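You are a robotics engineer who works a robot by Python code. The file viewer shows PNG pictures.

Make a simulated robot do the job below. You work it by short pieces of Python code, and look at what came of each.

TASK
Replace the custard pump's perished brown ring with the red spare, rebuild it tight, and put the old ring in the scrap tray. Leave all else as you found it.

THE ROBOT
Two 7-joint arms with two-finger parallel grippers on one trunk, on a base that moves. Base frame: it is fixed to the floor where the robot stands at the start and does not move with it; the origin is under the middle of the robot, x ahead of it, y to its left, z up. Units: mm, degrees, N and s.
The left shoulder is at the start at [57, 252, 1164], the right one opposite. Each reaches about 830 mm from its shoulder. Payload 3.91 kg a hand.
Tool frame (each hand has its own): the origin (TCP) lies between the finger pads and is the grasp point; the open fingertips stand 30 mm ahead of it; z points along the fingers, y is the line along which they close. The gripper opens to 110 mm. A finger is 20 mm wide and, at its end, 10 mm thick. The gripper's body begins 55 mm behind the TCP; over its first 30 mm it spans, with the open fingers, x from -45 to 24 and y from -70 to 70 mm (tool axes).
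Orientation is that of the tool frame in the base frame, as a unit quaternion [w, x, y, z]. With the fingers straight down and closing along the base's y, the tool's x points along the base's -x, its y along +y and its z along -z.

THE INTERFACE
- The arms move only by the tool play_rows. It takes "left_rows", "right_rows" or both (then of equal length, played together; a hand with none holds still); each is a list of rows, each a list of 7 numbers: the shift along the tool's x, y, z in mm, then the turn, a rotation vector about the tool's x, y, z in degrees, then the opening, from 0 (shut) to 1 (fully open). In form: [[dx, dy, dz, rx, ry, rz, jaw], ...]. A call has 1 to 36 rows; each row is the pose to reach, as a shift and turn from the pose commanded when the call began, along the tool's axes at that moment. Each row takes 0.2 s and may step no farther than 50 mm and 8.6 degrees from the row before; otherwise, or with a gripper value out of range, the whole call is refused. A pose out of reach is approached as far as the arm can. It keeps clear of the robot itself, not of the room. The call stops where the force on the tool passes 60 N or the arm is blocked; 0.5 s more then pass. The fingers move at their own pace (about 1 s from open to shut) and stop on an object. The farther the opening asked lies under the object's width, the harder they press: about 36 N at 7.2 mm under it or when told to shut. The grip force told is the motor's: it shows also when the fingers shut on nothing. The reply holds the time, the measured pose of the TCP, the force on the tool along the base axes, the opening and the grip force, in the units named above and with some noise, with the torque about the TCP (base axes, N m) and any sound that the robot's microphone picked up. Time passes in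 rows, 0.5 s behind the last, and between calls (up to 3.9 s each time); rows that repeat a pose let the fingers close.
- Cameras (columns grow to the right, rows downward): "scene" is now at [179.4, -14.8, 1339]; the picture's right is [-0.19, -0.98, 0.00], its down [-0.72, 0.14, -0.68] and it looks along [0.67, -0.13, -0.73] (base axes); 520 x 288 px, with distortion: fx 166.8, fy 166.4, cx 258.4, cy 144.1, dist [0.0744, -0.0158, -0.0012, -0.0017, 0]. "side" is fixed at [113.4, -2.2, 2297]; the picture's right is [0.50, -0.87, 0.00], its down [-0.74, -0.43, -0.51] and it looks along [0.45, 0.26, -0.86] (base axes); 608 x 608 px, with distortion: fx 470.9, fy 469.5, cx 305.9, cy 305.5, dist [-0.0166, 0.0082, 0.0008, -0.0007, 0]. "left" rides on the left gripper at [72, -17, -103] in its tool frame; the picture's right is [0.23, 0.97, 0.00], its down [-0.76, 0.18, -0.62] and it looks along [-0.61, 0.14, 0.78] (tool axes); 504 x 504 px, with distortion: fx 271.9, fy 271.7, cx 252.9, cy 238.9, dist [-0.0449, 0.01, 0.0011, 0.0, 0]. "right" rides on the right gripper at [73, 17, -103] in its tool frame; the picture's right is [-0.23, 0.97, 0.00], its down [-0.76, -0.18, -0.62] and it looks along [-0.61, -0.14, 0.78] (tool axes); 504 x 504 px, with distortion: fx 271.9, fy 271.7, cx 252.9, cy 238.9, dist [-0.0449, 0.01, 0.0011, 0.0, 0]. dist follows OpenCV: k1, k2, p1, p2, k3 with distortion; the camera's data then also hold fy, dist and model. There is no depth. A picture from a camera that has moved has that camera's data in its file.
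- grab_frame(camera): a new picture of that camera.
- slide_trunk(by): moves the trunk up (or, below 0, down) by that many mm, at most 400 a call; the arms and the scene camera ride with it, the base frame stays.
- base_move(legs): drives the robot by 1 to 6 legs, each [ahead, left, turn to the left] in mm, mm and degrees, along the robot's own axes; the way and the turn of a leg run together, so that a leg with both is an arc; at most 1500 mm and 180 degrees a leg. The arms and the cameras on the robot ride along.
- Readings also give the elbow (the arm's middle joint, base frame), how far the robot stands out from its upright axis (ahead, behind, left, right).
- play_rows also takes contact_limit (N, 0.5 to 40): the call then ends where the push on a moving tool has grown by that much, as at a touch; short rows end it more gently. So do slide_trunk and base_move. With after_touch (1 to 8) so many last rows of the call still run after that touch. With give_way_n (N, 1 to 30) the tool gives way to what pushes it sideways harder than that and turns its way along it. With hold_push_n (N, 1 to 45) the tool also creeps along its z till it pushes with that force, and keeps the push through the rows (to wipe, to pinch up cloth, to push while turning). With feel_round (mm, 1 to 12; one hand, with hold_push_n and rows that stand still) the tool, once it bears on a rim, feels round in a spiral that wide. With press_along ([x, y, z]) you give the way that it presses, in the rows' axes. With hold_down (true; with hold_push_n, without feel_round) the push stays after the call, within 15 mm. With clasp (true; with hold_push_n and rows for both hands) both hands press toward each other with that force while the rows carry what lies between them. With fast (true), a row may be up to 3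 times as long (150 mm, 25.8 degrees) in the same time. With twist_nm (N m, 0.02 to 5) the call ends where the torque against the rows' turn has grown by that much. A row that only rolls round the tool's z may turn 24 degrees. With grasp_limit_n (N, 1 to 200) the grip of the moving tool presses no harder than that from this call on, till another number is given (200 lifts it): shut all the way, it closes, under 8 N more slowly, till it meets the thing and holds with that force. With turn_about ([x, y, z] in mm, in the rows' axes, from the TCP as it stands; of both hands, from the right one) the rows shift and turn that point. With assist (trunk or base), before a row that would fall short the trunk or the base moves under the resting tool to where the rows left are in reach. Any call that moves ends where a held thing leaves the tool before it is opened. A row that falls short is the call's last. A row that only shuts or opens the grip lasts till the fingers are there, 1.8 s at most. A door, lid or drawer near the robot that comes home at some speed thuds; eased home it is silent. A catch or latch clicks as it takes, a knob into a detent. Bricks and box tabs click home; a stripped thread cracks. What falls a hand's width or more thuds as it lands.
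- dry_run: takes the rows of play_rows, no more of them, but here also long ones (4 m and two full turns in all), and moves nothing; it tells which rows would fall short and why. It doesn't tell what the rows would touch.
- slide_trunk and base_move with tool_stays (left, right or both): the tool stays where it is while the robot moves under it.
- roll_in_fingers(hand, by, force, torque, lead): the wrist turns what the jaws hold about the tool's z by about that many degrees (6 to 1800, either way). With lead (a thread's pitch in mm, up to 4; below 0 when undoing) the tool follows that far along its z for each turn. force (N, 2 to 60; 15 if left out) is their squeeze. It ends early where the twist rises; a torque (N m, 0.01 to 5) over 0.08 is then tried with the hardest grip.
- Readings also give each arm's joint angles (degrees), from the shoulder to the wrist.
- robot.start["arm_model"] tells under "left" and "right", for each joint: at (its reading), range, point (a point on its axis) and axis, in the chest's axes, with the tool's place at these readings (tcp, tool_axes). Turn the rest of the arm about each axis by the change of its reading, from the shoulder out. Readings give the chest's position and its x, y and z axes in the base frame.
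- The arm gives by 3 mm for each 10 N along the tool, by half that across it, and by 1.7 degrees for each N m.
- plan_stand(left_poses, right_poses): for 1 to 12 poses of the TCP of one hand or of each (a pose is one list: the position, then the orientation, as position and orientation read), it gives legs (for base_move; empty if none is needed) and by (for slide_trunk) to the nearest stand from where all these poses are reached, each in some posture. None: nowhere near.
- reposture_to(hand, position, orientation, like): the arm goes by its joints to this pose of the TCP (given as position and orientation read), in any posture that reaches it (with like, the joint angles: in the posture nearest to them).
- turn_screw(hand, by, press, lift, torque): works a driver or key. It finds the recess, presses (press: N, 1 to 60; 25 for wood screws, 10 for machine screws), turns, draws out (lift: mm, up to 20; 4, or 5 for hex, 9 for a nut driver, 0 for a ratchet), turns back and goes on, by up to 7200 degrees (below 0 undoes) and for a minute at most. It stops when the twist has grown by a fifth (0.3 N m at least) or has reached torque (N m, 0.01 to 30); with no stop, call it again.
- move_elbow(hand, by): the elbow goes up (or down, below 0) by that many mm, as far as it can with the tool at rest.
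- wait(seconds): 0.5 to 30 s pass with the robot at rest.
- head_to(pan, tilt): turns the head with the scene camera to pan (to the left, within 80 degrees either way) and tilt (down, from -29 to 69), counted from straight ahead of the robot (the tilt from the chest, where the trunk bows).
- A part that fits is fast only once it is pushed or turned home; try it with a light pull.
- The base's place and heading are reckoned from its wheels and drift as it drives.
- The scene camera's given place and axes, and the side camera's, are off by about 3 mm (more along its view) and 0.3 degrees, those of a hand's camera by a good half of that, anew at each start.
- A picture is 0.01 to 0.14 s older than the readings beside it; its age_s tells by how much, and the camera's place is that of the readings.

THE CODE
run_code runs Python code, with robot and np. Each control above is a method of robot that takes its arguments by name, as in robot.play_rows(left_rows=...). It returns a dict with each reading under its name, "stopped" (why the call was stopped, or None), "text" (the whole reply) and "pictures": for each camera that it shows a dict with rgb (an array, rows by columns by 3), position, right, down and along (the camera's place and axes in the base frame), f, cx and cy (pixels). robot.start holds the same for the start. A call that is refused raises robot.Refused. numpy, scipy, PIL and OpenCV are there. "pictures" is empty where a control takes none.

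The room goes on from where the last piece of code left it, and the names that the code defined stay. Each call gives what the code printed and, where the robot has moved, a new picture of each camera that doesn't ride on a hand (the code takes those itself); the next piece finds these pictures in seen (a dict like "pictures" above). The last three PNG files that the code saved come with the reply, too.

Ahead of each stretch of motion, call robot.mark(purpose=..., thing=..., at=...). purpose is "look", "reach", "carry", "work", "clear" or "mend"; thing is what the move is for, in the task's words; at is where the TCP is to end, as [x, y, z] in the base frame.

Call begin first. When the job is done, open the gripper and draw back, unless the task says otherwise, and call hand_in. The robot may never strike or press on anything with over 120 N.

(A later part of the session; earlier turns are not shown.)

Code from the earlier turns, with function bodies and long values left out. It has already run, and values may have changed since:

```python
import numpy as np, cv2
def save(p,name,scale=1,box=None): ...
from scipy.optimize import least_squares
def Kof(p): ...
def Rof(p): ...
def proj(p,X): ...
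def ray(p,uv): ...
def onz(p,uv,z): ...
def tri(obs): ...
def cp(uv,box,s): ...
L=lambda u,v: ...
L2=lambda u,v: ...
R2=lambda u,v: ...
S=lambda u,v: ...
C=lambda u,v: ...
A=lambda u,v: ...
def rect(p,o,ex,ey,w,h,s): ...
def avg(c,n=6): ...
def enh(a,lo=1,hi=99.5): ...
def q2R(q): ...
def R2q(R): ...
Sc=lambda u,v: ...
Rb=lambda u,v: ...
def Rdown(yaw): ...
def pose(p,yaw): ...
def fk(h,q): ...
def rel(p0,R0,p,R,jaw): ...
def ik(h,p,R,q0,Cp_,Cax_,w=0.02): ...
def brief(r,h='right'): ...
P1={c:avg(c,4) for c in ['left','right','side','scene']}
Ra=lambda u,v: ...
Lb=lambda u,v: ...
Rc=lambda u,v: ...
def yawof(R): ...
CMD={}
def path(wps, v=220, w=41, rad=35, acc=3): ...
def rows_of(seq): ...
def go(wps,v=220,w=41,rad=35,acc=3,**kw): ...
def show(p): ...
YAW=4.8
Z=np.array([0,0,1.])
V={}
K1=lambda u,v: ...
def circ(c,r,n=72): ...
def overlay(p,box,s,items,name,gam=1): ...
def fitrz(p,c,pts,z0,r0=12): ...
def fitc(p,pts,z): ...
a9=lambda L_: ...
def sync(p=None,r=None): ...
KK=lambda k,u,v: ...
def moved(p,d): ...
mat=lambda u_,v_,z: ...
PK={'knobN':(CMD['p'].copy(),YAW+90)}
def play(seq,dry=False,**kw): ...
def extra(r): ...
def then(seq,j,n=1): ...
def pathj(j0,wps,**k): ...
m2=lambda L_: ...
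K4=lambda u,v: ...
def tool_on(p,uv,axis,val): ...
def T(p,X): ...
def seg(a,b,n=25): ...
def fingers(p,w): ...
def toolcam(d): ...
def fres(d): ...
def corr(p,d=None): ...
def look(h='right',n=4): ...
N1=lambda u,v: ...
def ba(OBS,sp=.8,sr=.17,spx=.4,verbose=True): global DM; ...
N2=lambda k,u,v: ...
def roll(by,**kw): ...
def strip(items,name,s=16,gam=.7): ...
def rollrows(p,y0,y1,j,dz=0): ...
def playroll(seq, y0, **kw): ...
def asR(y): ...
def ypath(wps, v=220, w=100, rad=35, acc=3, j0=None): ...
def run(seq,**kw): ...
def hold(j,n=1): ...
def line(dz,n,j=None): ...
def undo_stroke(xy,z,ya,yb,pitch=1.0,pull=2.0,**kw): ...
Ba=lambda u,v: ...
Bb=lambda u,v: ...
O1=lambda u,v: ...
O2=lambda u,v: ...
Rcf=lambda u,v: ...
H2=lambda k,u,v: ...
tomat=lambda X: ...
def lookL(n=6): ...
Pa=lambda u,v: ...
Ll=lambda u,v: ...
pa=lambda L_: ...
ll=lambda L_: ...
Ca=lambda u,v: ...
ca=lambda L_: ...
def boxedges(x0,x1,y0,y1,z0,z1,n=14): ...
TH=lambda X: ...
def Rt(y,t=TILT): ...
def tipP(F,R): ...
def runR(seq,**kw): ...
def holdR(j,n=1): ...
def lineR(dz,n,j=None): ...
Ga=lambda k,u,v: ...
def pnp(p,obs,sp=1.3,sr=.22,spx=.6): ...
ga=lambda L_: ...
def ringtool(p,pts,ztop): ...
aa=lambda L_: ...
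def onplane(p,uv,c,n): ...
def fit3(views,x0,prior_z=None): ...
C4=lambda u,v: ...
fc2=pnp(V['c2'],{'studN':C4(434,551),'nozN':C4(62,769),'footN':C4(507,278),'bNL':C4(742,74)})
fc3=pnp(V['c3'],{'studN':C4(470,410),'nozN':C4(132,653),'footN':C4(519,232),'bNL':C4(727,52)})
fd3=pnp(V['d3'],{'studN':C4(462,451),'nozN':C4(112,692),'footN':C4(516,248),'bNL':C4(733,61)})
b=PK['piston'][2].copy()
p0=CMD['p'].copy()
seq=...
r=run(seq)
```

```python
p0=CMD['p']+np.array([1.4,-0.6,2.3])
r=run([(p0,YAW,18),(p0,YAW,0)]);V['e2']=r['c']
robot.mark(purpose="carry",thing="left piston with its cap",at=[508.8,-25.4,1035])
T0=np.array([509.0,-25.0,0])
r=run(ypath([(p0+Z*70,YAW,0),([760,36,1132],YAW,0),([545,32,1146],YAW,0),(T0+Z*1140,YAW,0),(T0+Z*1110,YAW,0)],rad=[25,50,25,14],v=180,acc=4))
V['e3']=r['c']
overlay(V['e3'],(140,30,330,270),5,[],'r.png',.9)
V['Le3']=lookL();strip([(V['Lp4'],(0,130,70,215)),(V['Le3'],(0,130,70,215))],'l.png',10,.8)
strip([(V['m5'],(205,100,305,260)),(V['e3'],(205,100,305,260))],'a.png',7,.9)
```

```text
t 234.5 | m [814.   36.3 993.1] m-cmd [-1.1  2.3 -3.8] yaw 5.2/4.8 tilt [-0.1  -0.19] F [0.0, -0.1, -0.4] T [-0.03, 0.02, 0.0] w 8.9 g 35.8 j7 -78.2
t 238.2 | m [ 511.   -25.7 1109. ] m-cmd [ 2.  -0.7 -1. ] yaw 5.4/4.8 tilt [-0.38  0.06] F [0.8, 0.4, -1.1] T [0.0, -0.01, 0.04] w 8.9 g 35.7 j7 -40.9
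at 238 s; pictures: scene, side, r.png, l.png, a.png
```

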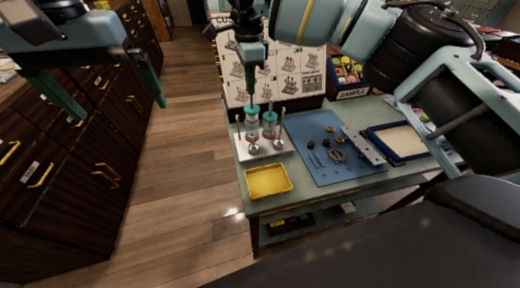

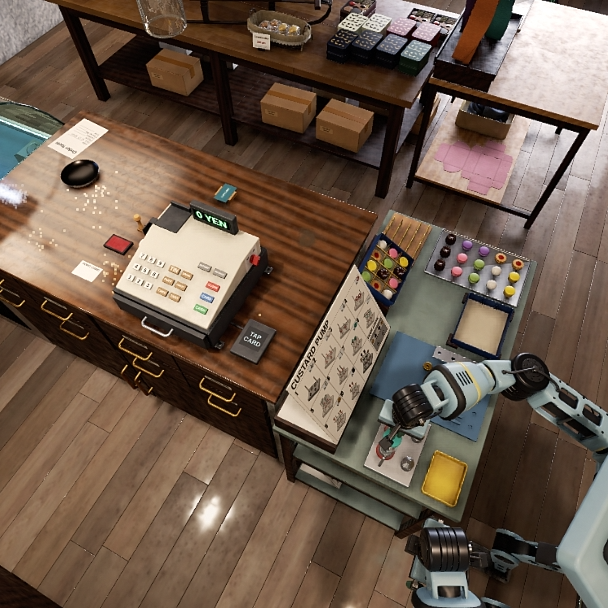

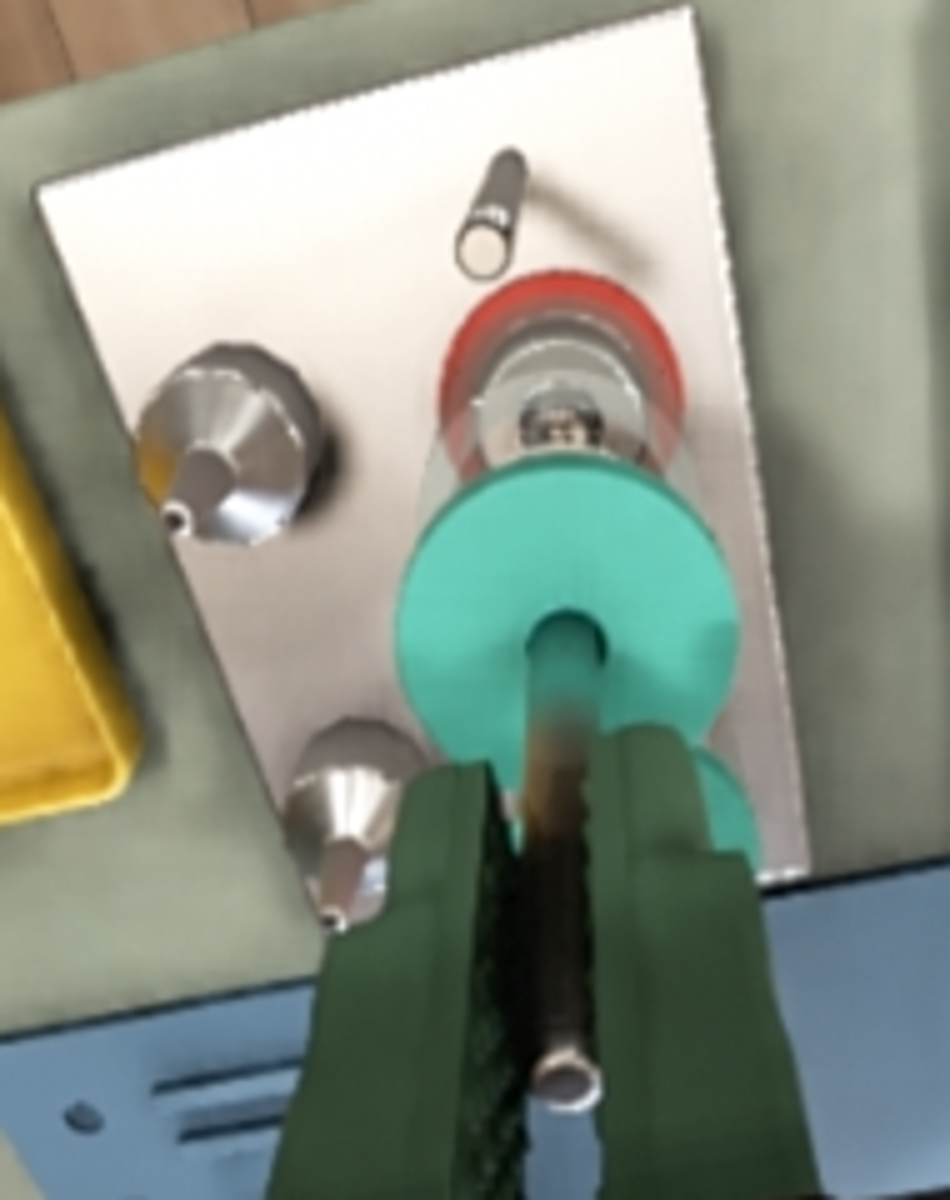

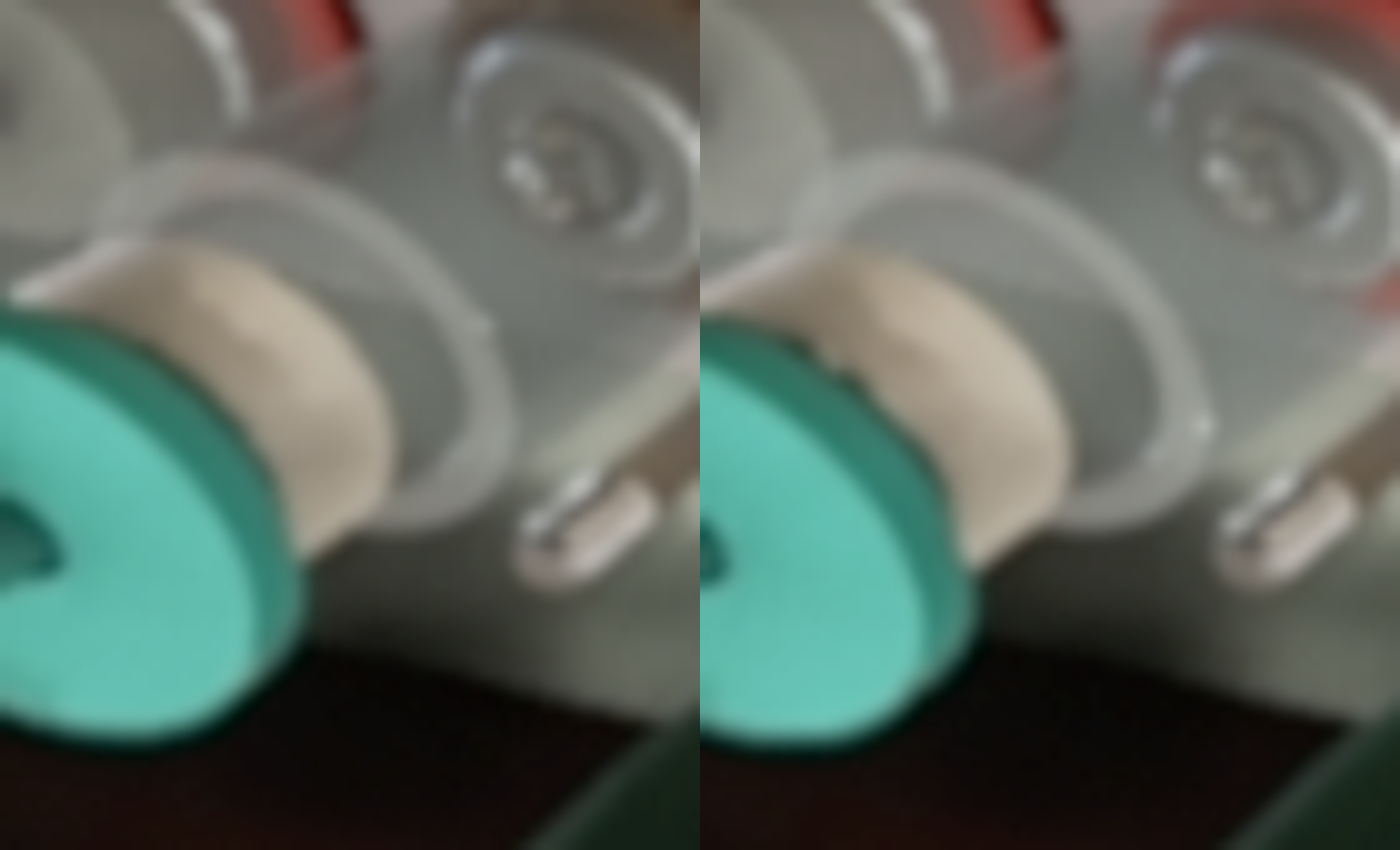

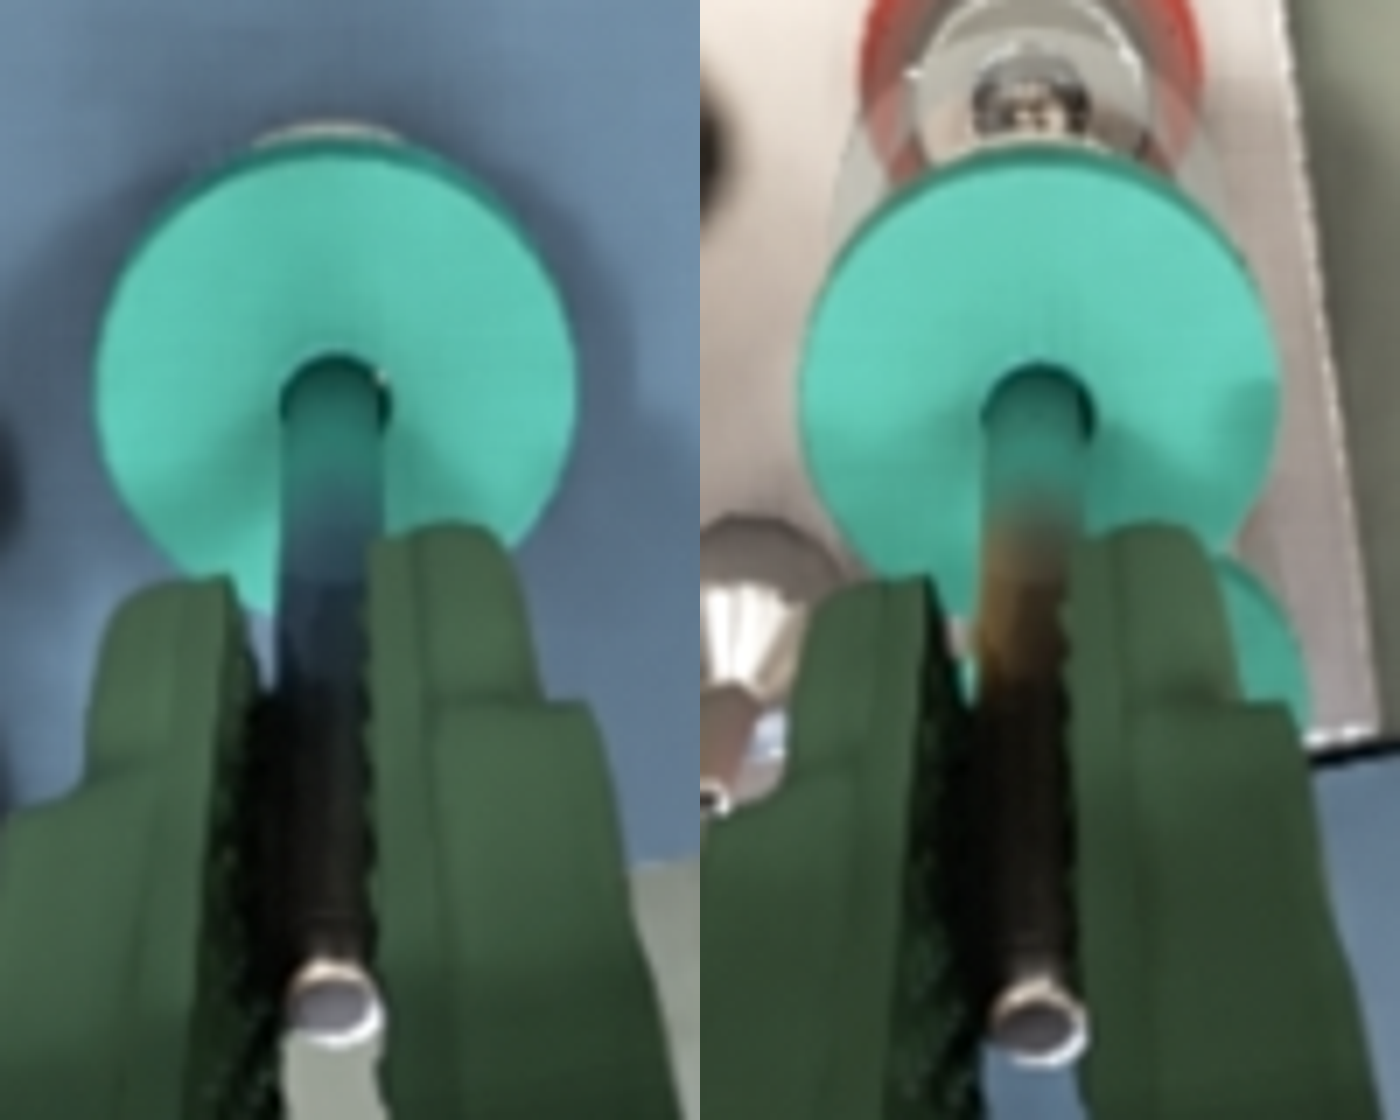

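```python
E5=lambda u,v:cp((u,v),(140,30),5)
fe=pnp(V['e3'],{'studN':E5(483,253),'nozN':E5(176,519),'footN':E5(511,166),'bNR':E5(35,187),'nozF':E5(331,917),'bFL':E5(808,878)})
Lq=lambda L_:[cp(uv,(0,130),10) for uv in L_]
Lf=P1['left']['fit']
print('rim L',fitc(Lf,Lq([(215,148),(400,225),(490,340),(515,440),(470,515),(400,534),(95,215)]),973),'inner',fitc(Lf,Lq([(230,195),(370,250),(450,350),(465,420),(430,480)]),973))
print('rim R inner',fitc(fe,[E5(*uv) for uv in [(563,312),(478,400),(648,400),(505,335),(620,335)]],973))
tz=fe['tp'][2]
for z in (tz-128,tz-129,tz-130):
    X=np.array([onz(Lf,uv,z)[:2] for uv in Lq([(130,245),(250,283),(340,365),(374,455),(360,505)])])
    for rr in (18.5,):
        r_=least_squares(lambda x:np.linalg.norm(X-x,axis=1)-rr,[510,-25]);print(round(z,1),rr,r_.x.round(2),r_.fun.round(2))
for z in (979,980,981):
    X=np.array([onz(Lf,uv,z)[:2] for uv in Lq([(165,243),(270,280),(360,360),(398,445),(385,500)])])
    r_=least_squares(lambda x:np.linalg.norm(X-x,axis=1)-18.5,[510,-25]);print('out',z,r_.x.round(2),r_.fun.round(2))
A7=lambda u,v:cp((u-700,v),(205,100),7)
print('rod top',onz(fe,A7(1036,1027),tz+10.3).round(2),'cap',fitc(fe,[A7(*uv) for uv in [(1040,165),(800,400),(1281,390),(870,228),(1210,228),(850,555),(1240,535)]],tz-86.5), 'head edge',onz(fe,A7(1035,128),tz-128.5).round(2))
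print('rod at cap',[onz(fe,A7(*uv),tz-86.5).round(2) for uv in [(982,425),(1086,425)]])
```

```text
pnp shift [-0.18  0.36 -0.81 -0.04  0.02  0.12] res [ 0.2 -0.3  0.  -0.3 -0.1  0.6  0.1  0.4 -0.5  0.6  0.2 -1.5] TCP [ 510.6  -25.4 1108.3] minus cmd [ 1.6 -0.4 -1.7] tip [ 510.4  -25.4 1078.3]
rim L (array([508.37, -25.78,  25.16]), np.float64(0.55)) inner (array([509.14, -25.59,  19.82]), np.float64(0.25))
rim R inner (array([490.43, -22.75,  13.91]), np.float64(0.07))
980.3 18.5 [514.86 -20.69] [ 0.43 -0.06 -0.2  -0.02  0.45]
979.3 18.5 [515.51 -19.99] [ 0.47 -0.06 -0.22 -0.02  0.48]
978.3 18.5 [516.15 -19.28] [ 0.51 -0.07 -0.24 -0.01  0.52]
out 979 [512.9  -21.01] [ 0.55 -0.14 -0.32  0.12  0.42]
out 980 [512.26 -21.7 ] [ 0.52 -0.13 -0.3   0.12  0.39]
out 981 [511.63 -22.4 ] [ 0.48 -0.13 -0.28  0.12  0.35]
rod top [ 513.67  -25.28 1118.6 ] cap (array([512.48, -24.94,  25.17]), np.float64(0.56)) head edge [494.44 -23.06 979.8 ]
rod at cap [array([ 512.46,  -30.91, 1021.8 ]), array([ 513.87,  -20.25, 1021.8 ])]
at 238 s; pictures: none, as the robot has not moved
```

```python
p0=CMD['p']+np.array([-2.7,-0.2,0])
seq=[(p0+Z*dz,YAW,0) for dz in (-1,-4,-7,-10,-14,-19,-24)]
r=run(seq,contact_limit=3.5);V['e4']=r['c']
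overlay(V['e4'],(140,30,330,270),4,[],'r.png',.9)
V['Le4']=lookL();strip([(V['Lp3'],(0,130,70,215)),(V['Le4'],(0,130,70,215))],'l.png',10,.8)
```

```text
t 240.0 | m [ 505.1  -24.9 1085.6] m-cmd [-1.2  0.3 -0.4] yaw 5.3/4.8 tilt [-0.24  0.01] F [0.3, -0.5, -1.0] T [0.0, -0.01, -0.01] w 8.9 g 35.9 j7 -40.1
at 240 s; pictures: scene, side, r.png, l.png
```

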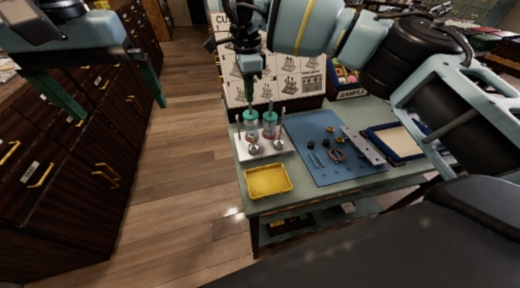

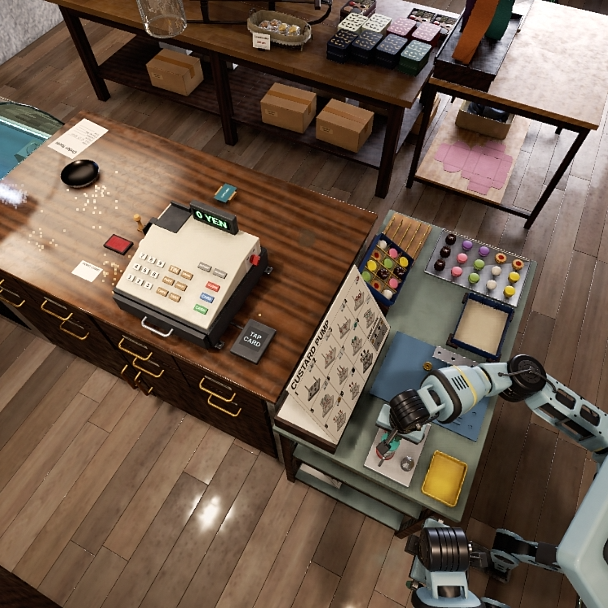

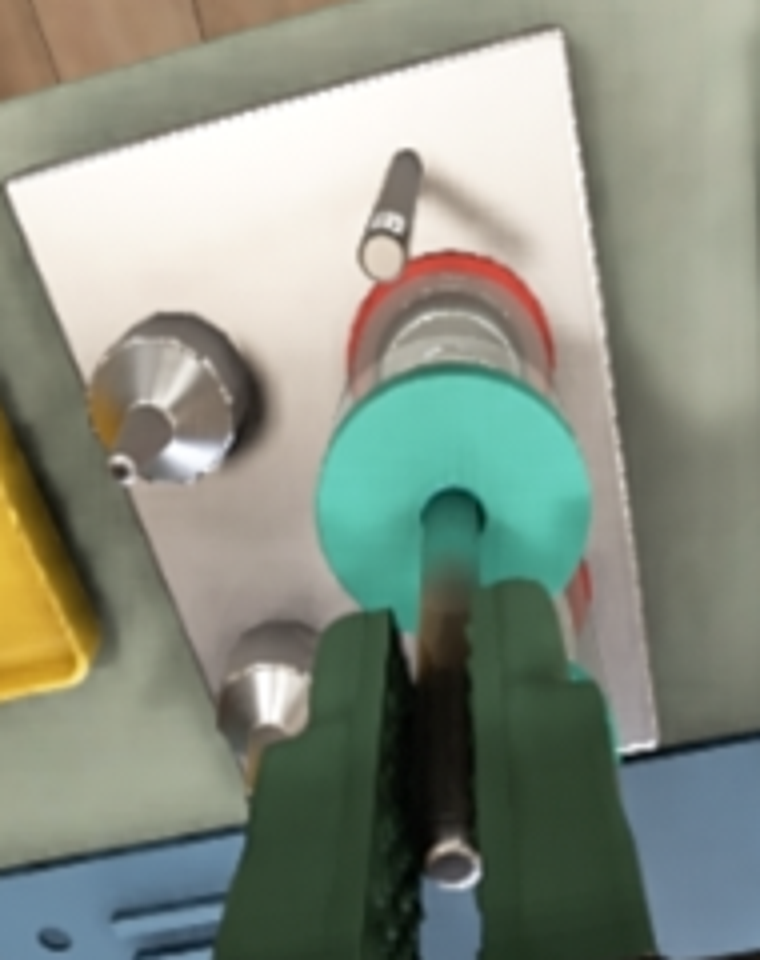

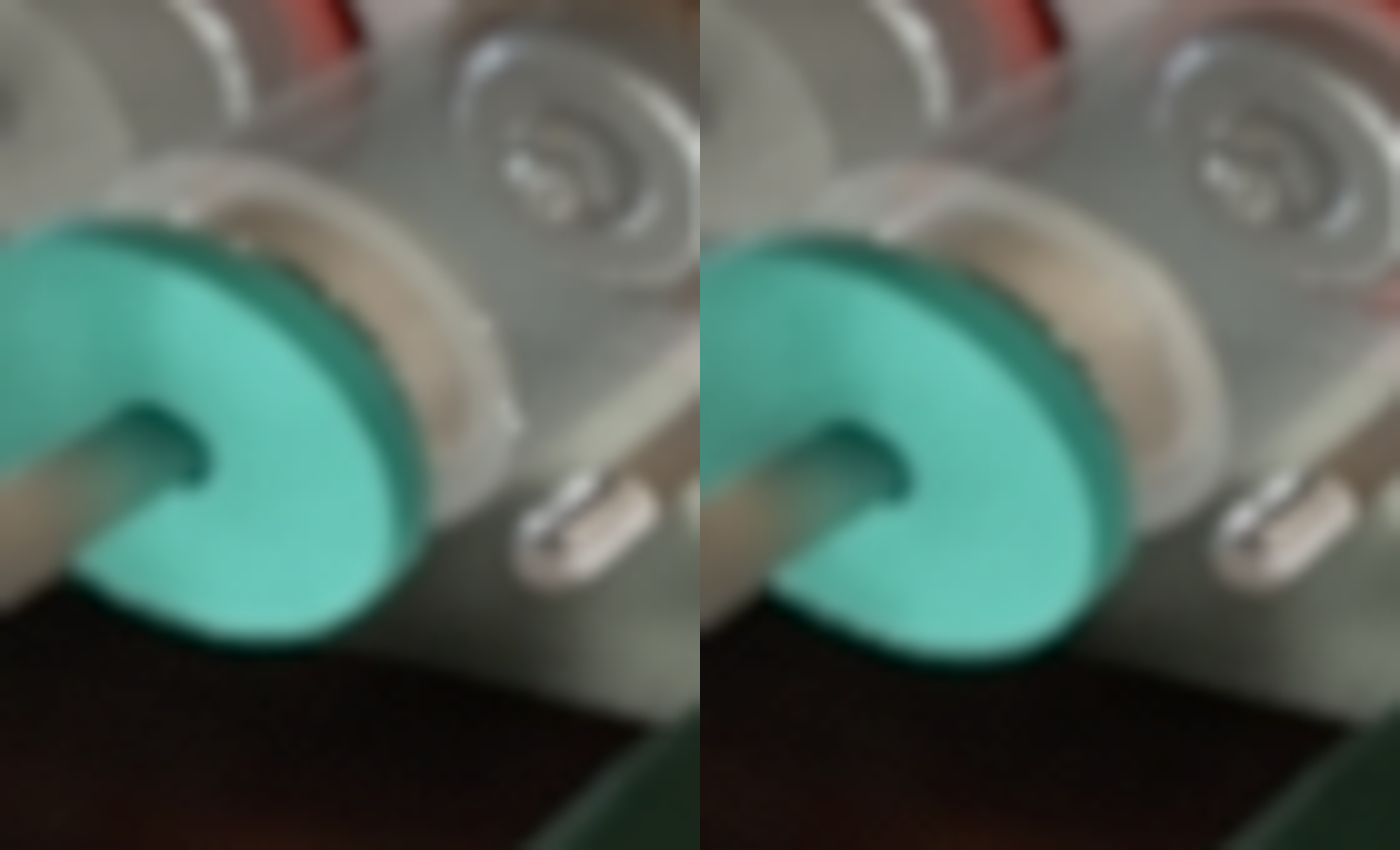

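```python
p0=CMD['p']+np.array([1.3,-0.2,0])
seq=[(p0+Z*dz,YAW,0) for dz in (-4,-10,-16,-22,-30,-38,-45,-50,-53,-56,-58)]
r=run(seq,contact_limit=4);V['e5']=r['c']
overlay(V['e5'],(140,30,330,270),4,[],'r.png',.9);overlay(V['p2'],(140,30,330,270),4,[],'a.png',.9)
V['Le5']=lookL();strip([(V['L_nobridge'],(0,120,75,205)),(V['Le5'],(0,120,75,205))],'l.png',10,.8)
```

```text
t 243.2 | m [ 508.2  -25.9 1033. ] m-cmd [ 0.6 -0.5  0. ] yaw 5.2/4.8 tilt [-0.32  0.06] F [1.3, -0.3, -0.1] T [0.01, -0.03, 0.0] w 8.9 g 36.7 j7 -39.0
   > stopped in row 11 (right hand): the force on the tool changed by as much as was asked; the commanded pose now lies on the row's line, as far along as the tool got
at 243 s; pictures: scene, side, r.png, a.png, l.png
```

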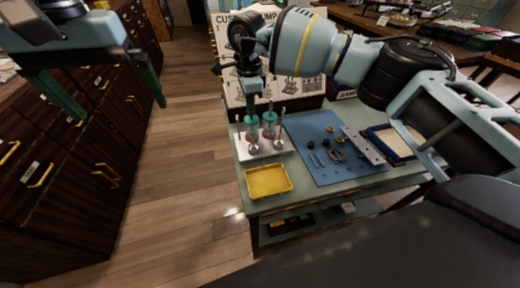

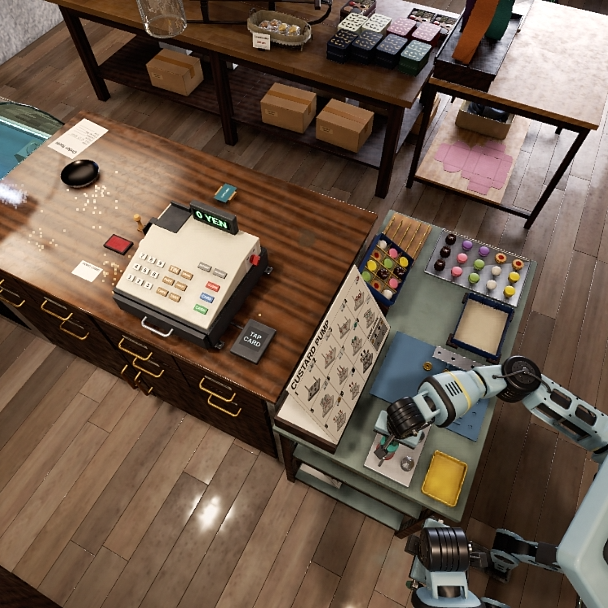

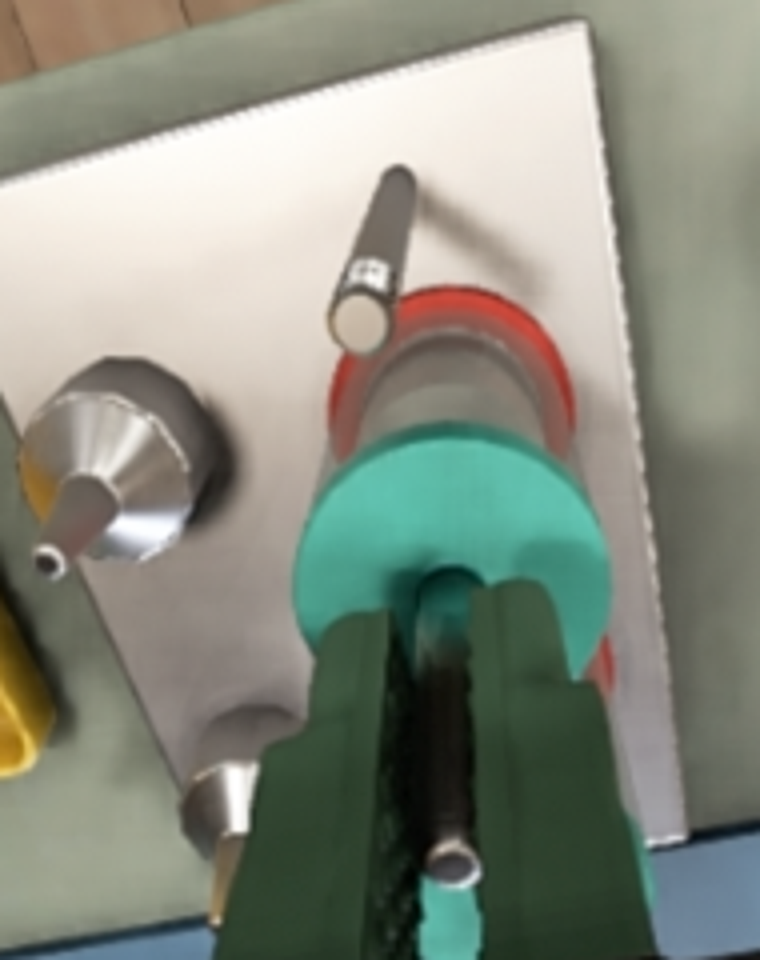

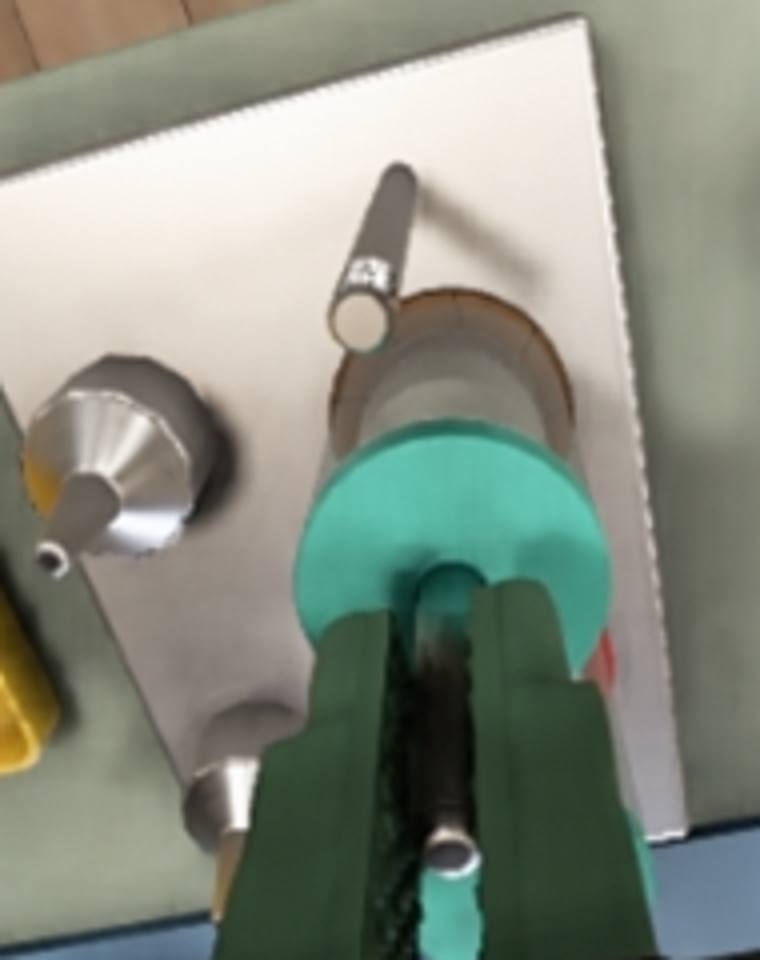

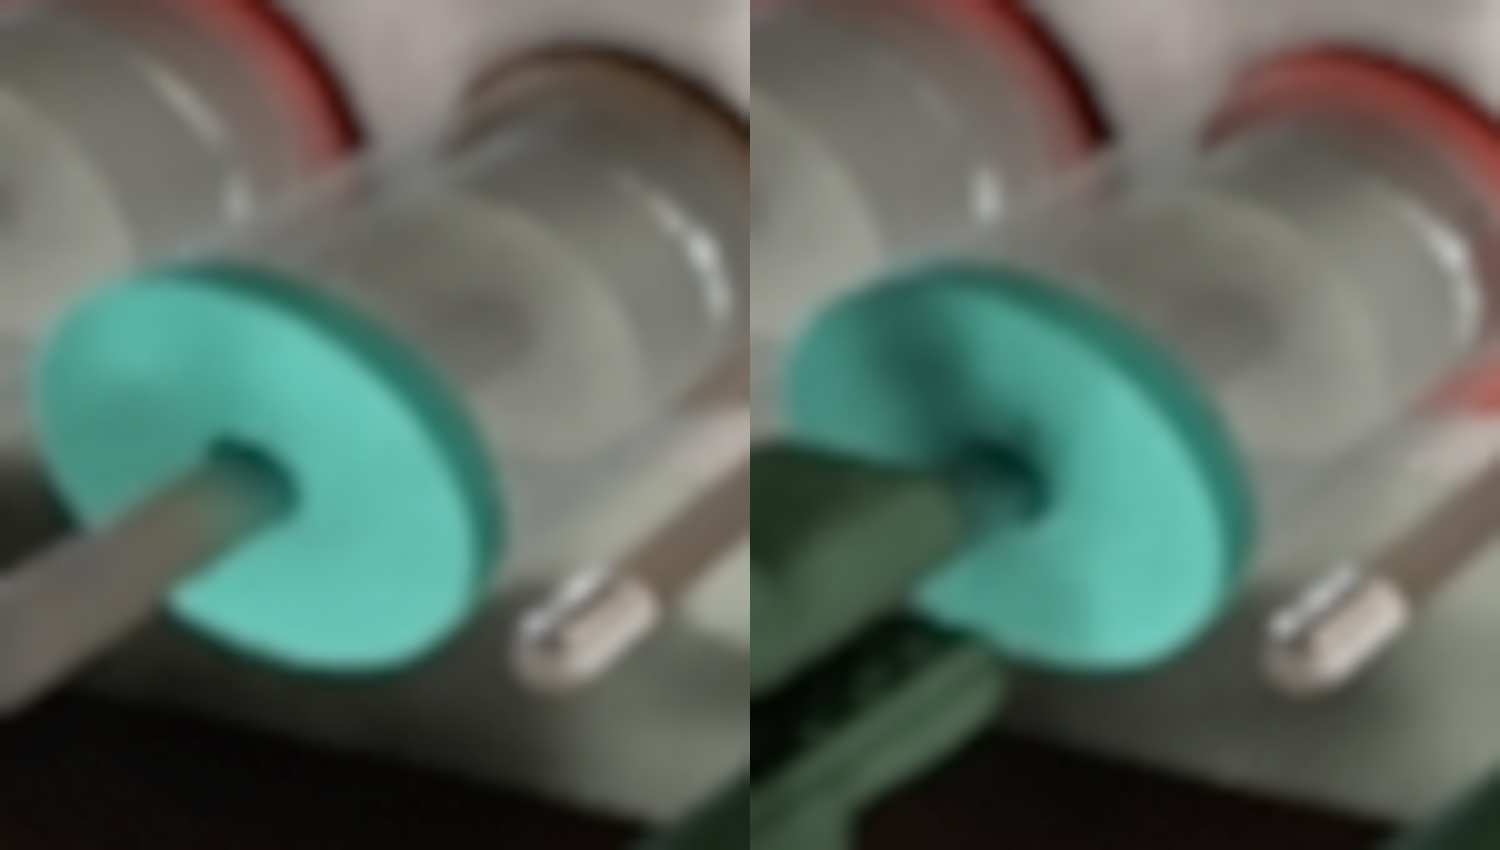

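```python
p0=CMD['p'].copy();b=np.array([895.0,-119.8,908.5])
robot.mark(purpose="reach",thing="bridge",at=list(b))
seq=hold(26)+ypath([([p0[0],p0[1],1096],YAW,30),([760,-75,1090],-52,50),(b+Z*80,YAW-88,58),(b,YAW-90,58)],j0=26,rad=[14,70,35],acc=3)
r=run(seq);V['h1']=r['c']
strip([(V['m4'],(150,0,350,280)),(V['h1'],(150,0,350,280))],'a.png',4,.9)
V['Lh1']=lookL();strip([(V['L_nobridge'],(0,120,75,225)),(V['Lh1'],(0,120,75,225))],'l.png',9,.8)
```

```text
t 247.3 | m [ 894.8 -120.6  907.4] m-cmd [-0.2 -0.8 -1.1] yaw -84.9/-85.2 tilt [-0.18 -0.05] F [-0.4, 0.0, -0.4] T [0.01, 0.01, 0.0] w 57.1 g 0.1 j7 20.7
at 247 s; pictures: scene, side, a.png, l.png
```

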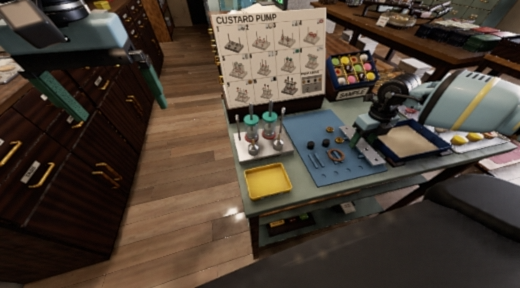

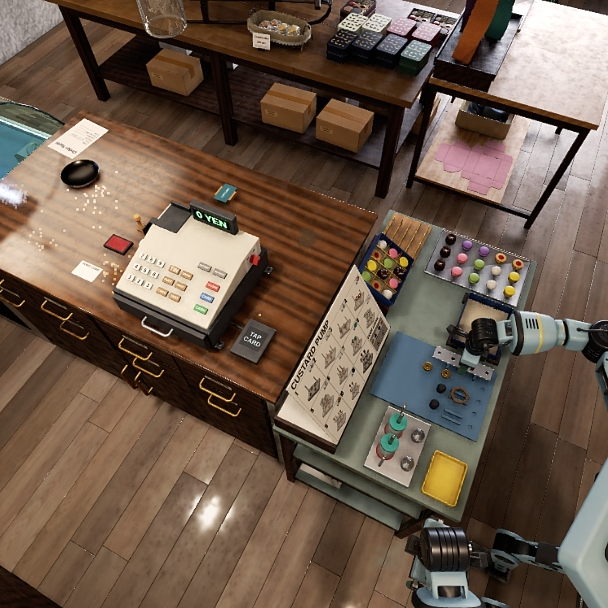

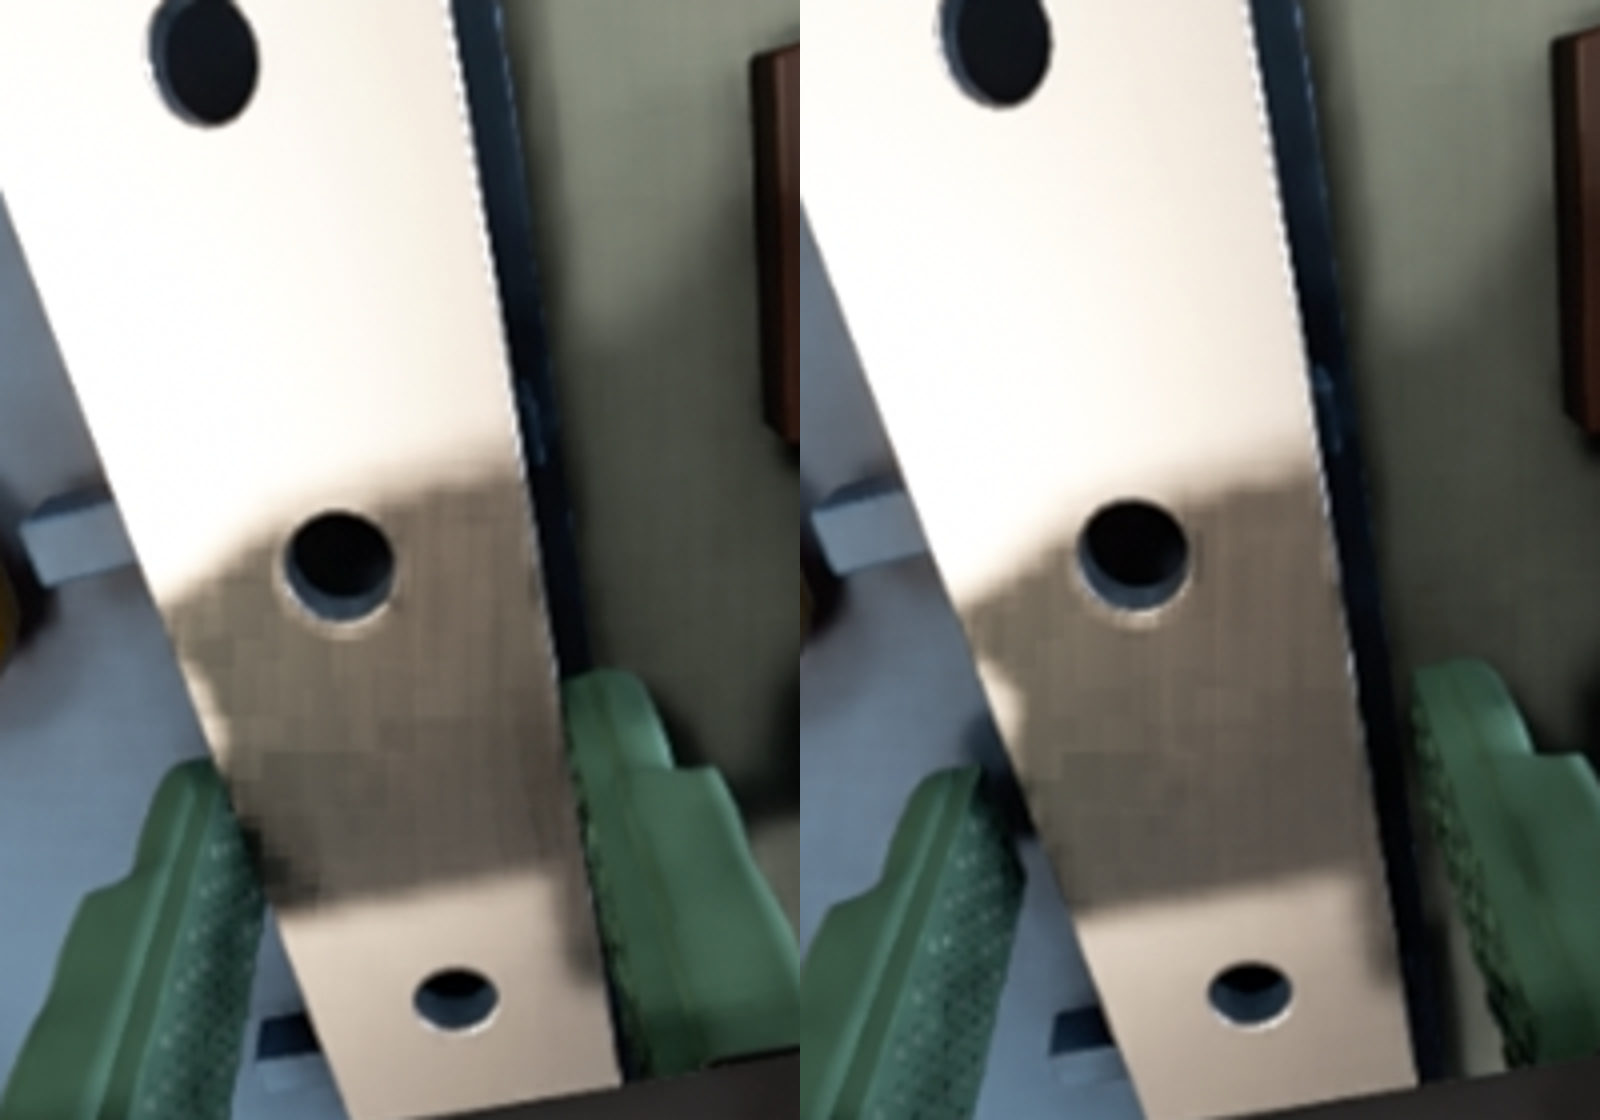

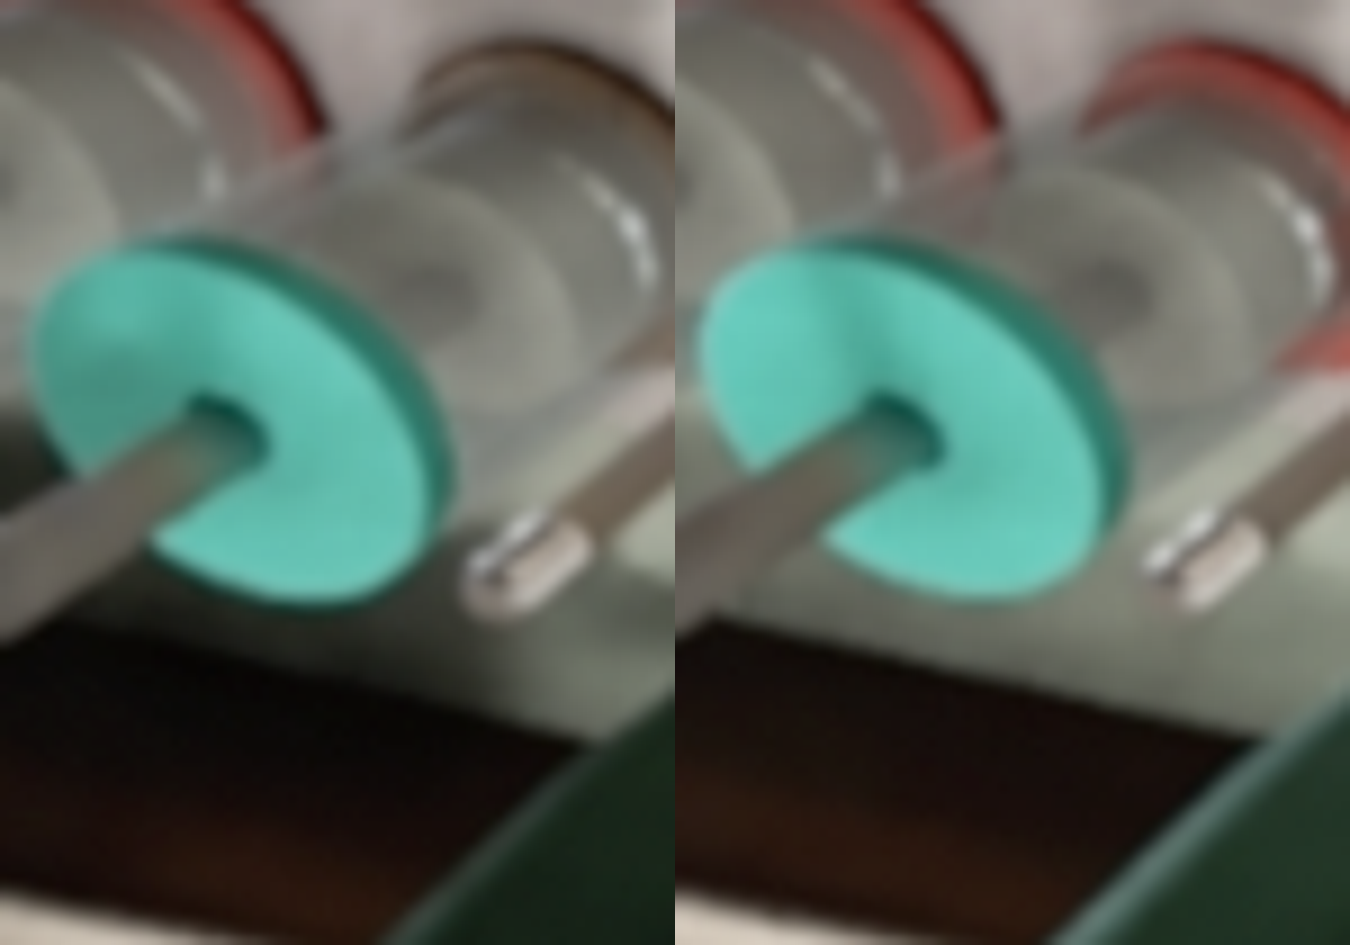

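```python
p0=CMD['p']+np.array([-0.4,1.3,0.2])
r=run([(p0,YAW-90,50),(p0,YAW-90,0)]);V['h2']=r['c']
robot.mark(purpose="carry",thing="bridge",at=[543,-22.7,1008])
T0=np.array([542.6,-22.4,0])
r=run(ypath([(p0+Z*80,YAW-90,0),([850,-110,1075],-70,0),([610,-32,1100],-6,0),(T0+Z*1098,YAW,0),(T0+Z*1076,YAW,0)],rad=[35,60,30,10],v=200,acc=4))
V['h3']=r['c'];save(V['h3'],'r.png',2)
V['Lh3']=lookL();overlay(V['Lh3'],(0,120,130,260),7,[],'l.png',.8)
save(avg('scene'),'c.png',10,(220,60,320,170))
```

```text
t 248.4 | m [ 893.7 -117.   907. ] m-cmd [-0.9  1.5 -1.7] yaw -84.8/-85.2 tilt [-0.2  -0.05] F [-0.8, 0.6, 1.0] T [-0.05, -0.03, 0.0] w 43.3 g 35.4 j7 20.8
t 252.3 | m [ 542.5  -23.4 1075.7] m-cmd [-0.1 -1.  -0.3] yaw 4.8/4.8 tilt [-0.22 -0.15] F [-0.4, 0.1, -3.0] T [0.0, -0.01, 0.0] w 43.3 g 35.9 j7 -41.1
at 252 s; pictures: scene, side, r.png, l.png, c.png
```

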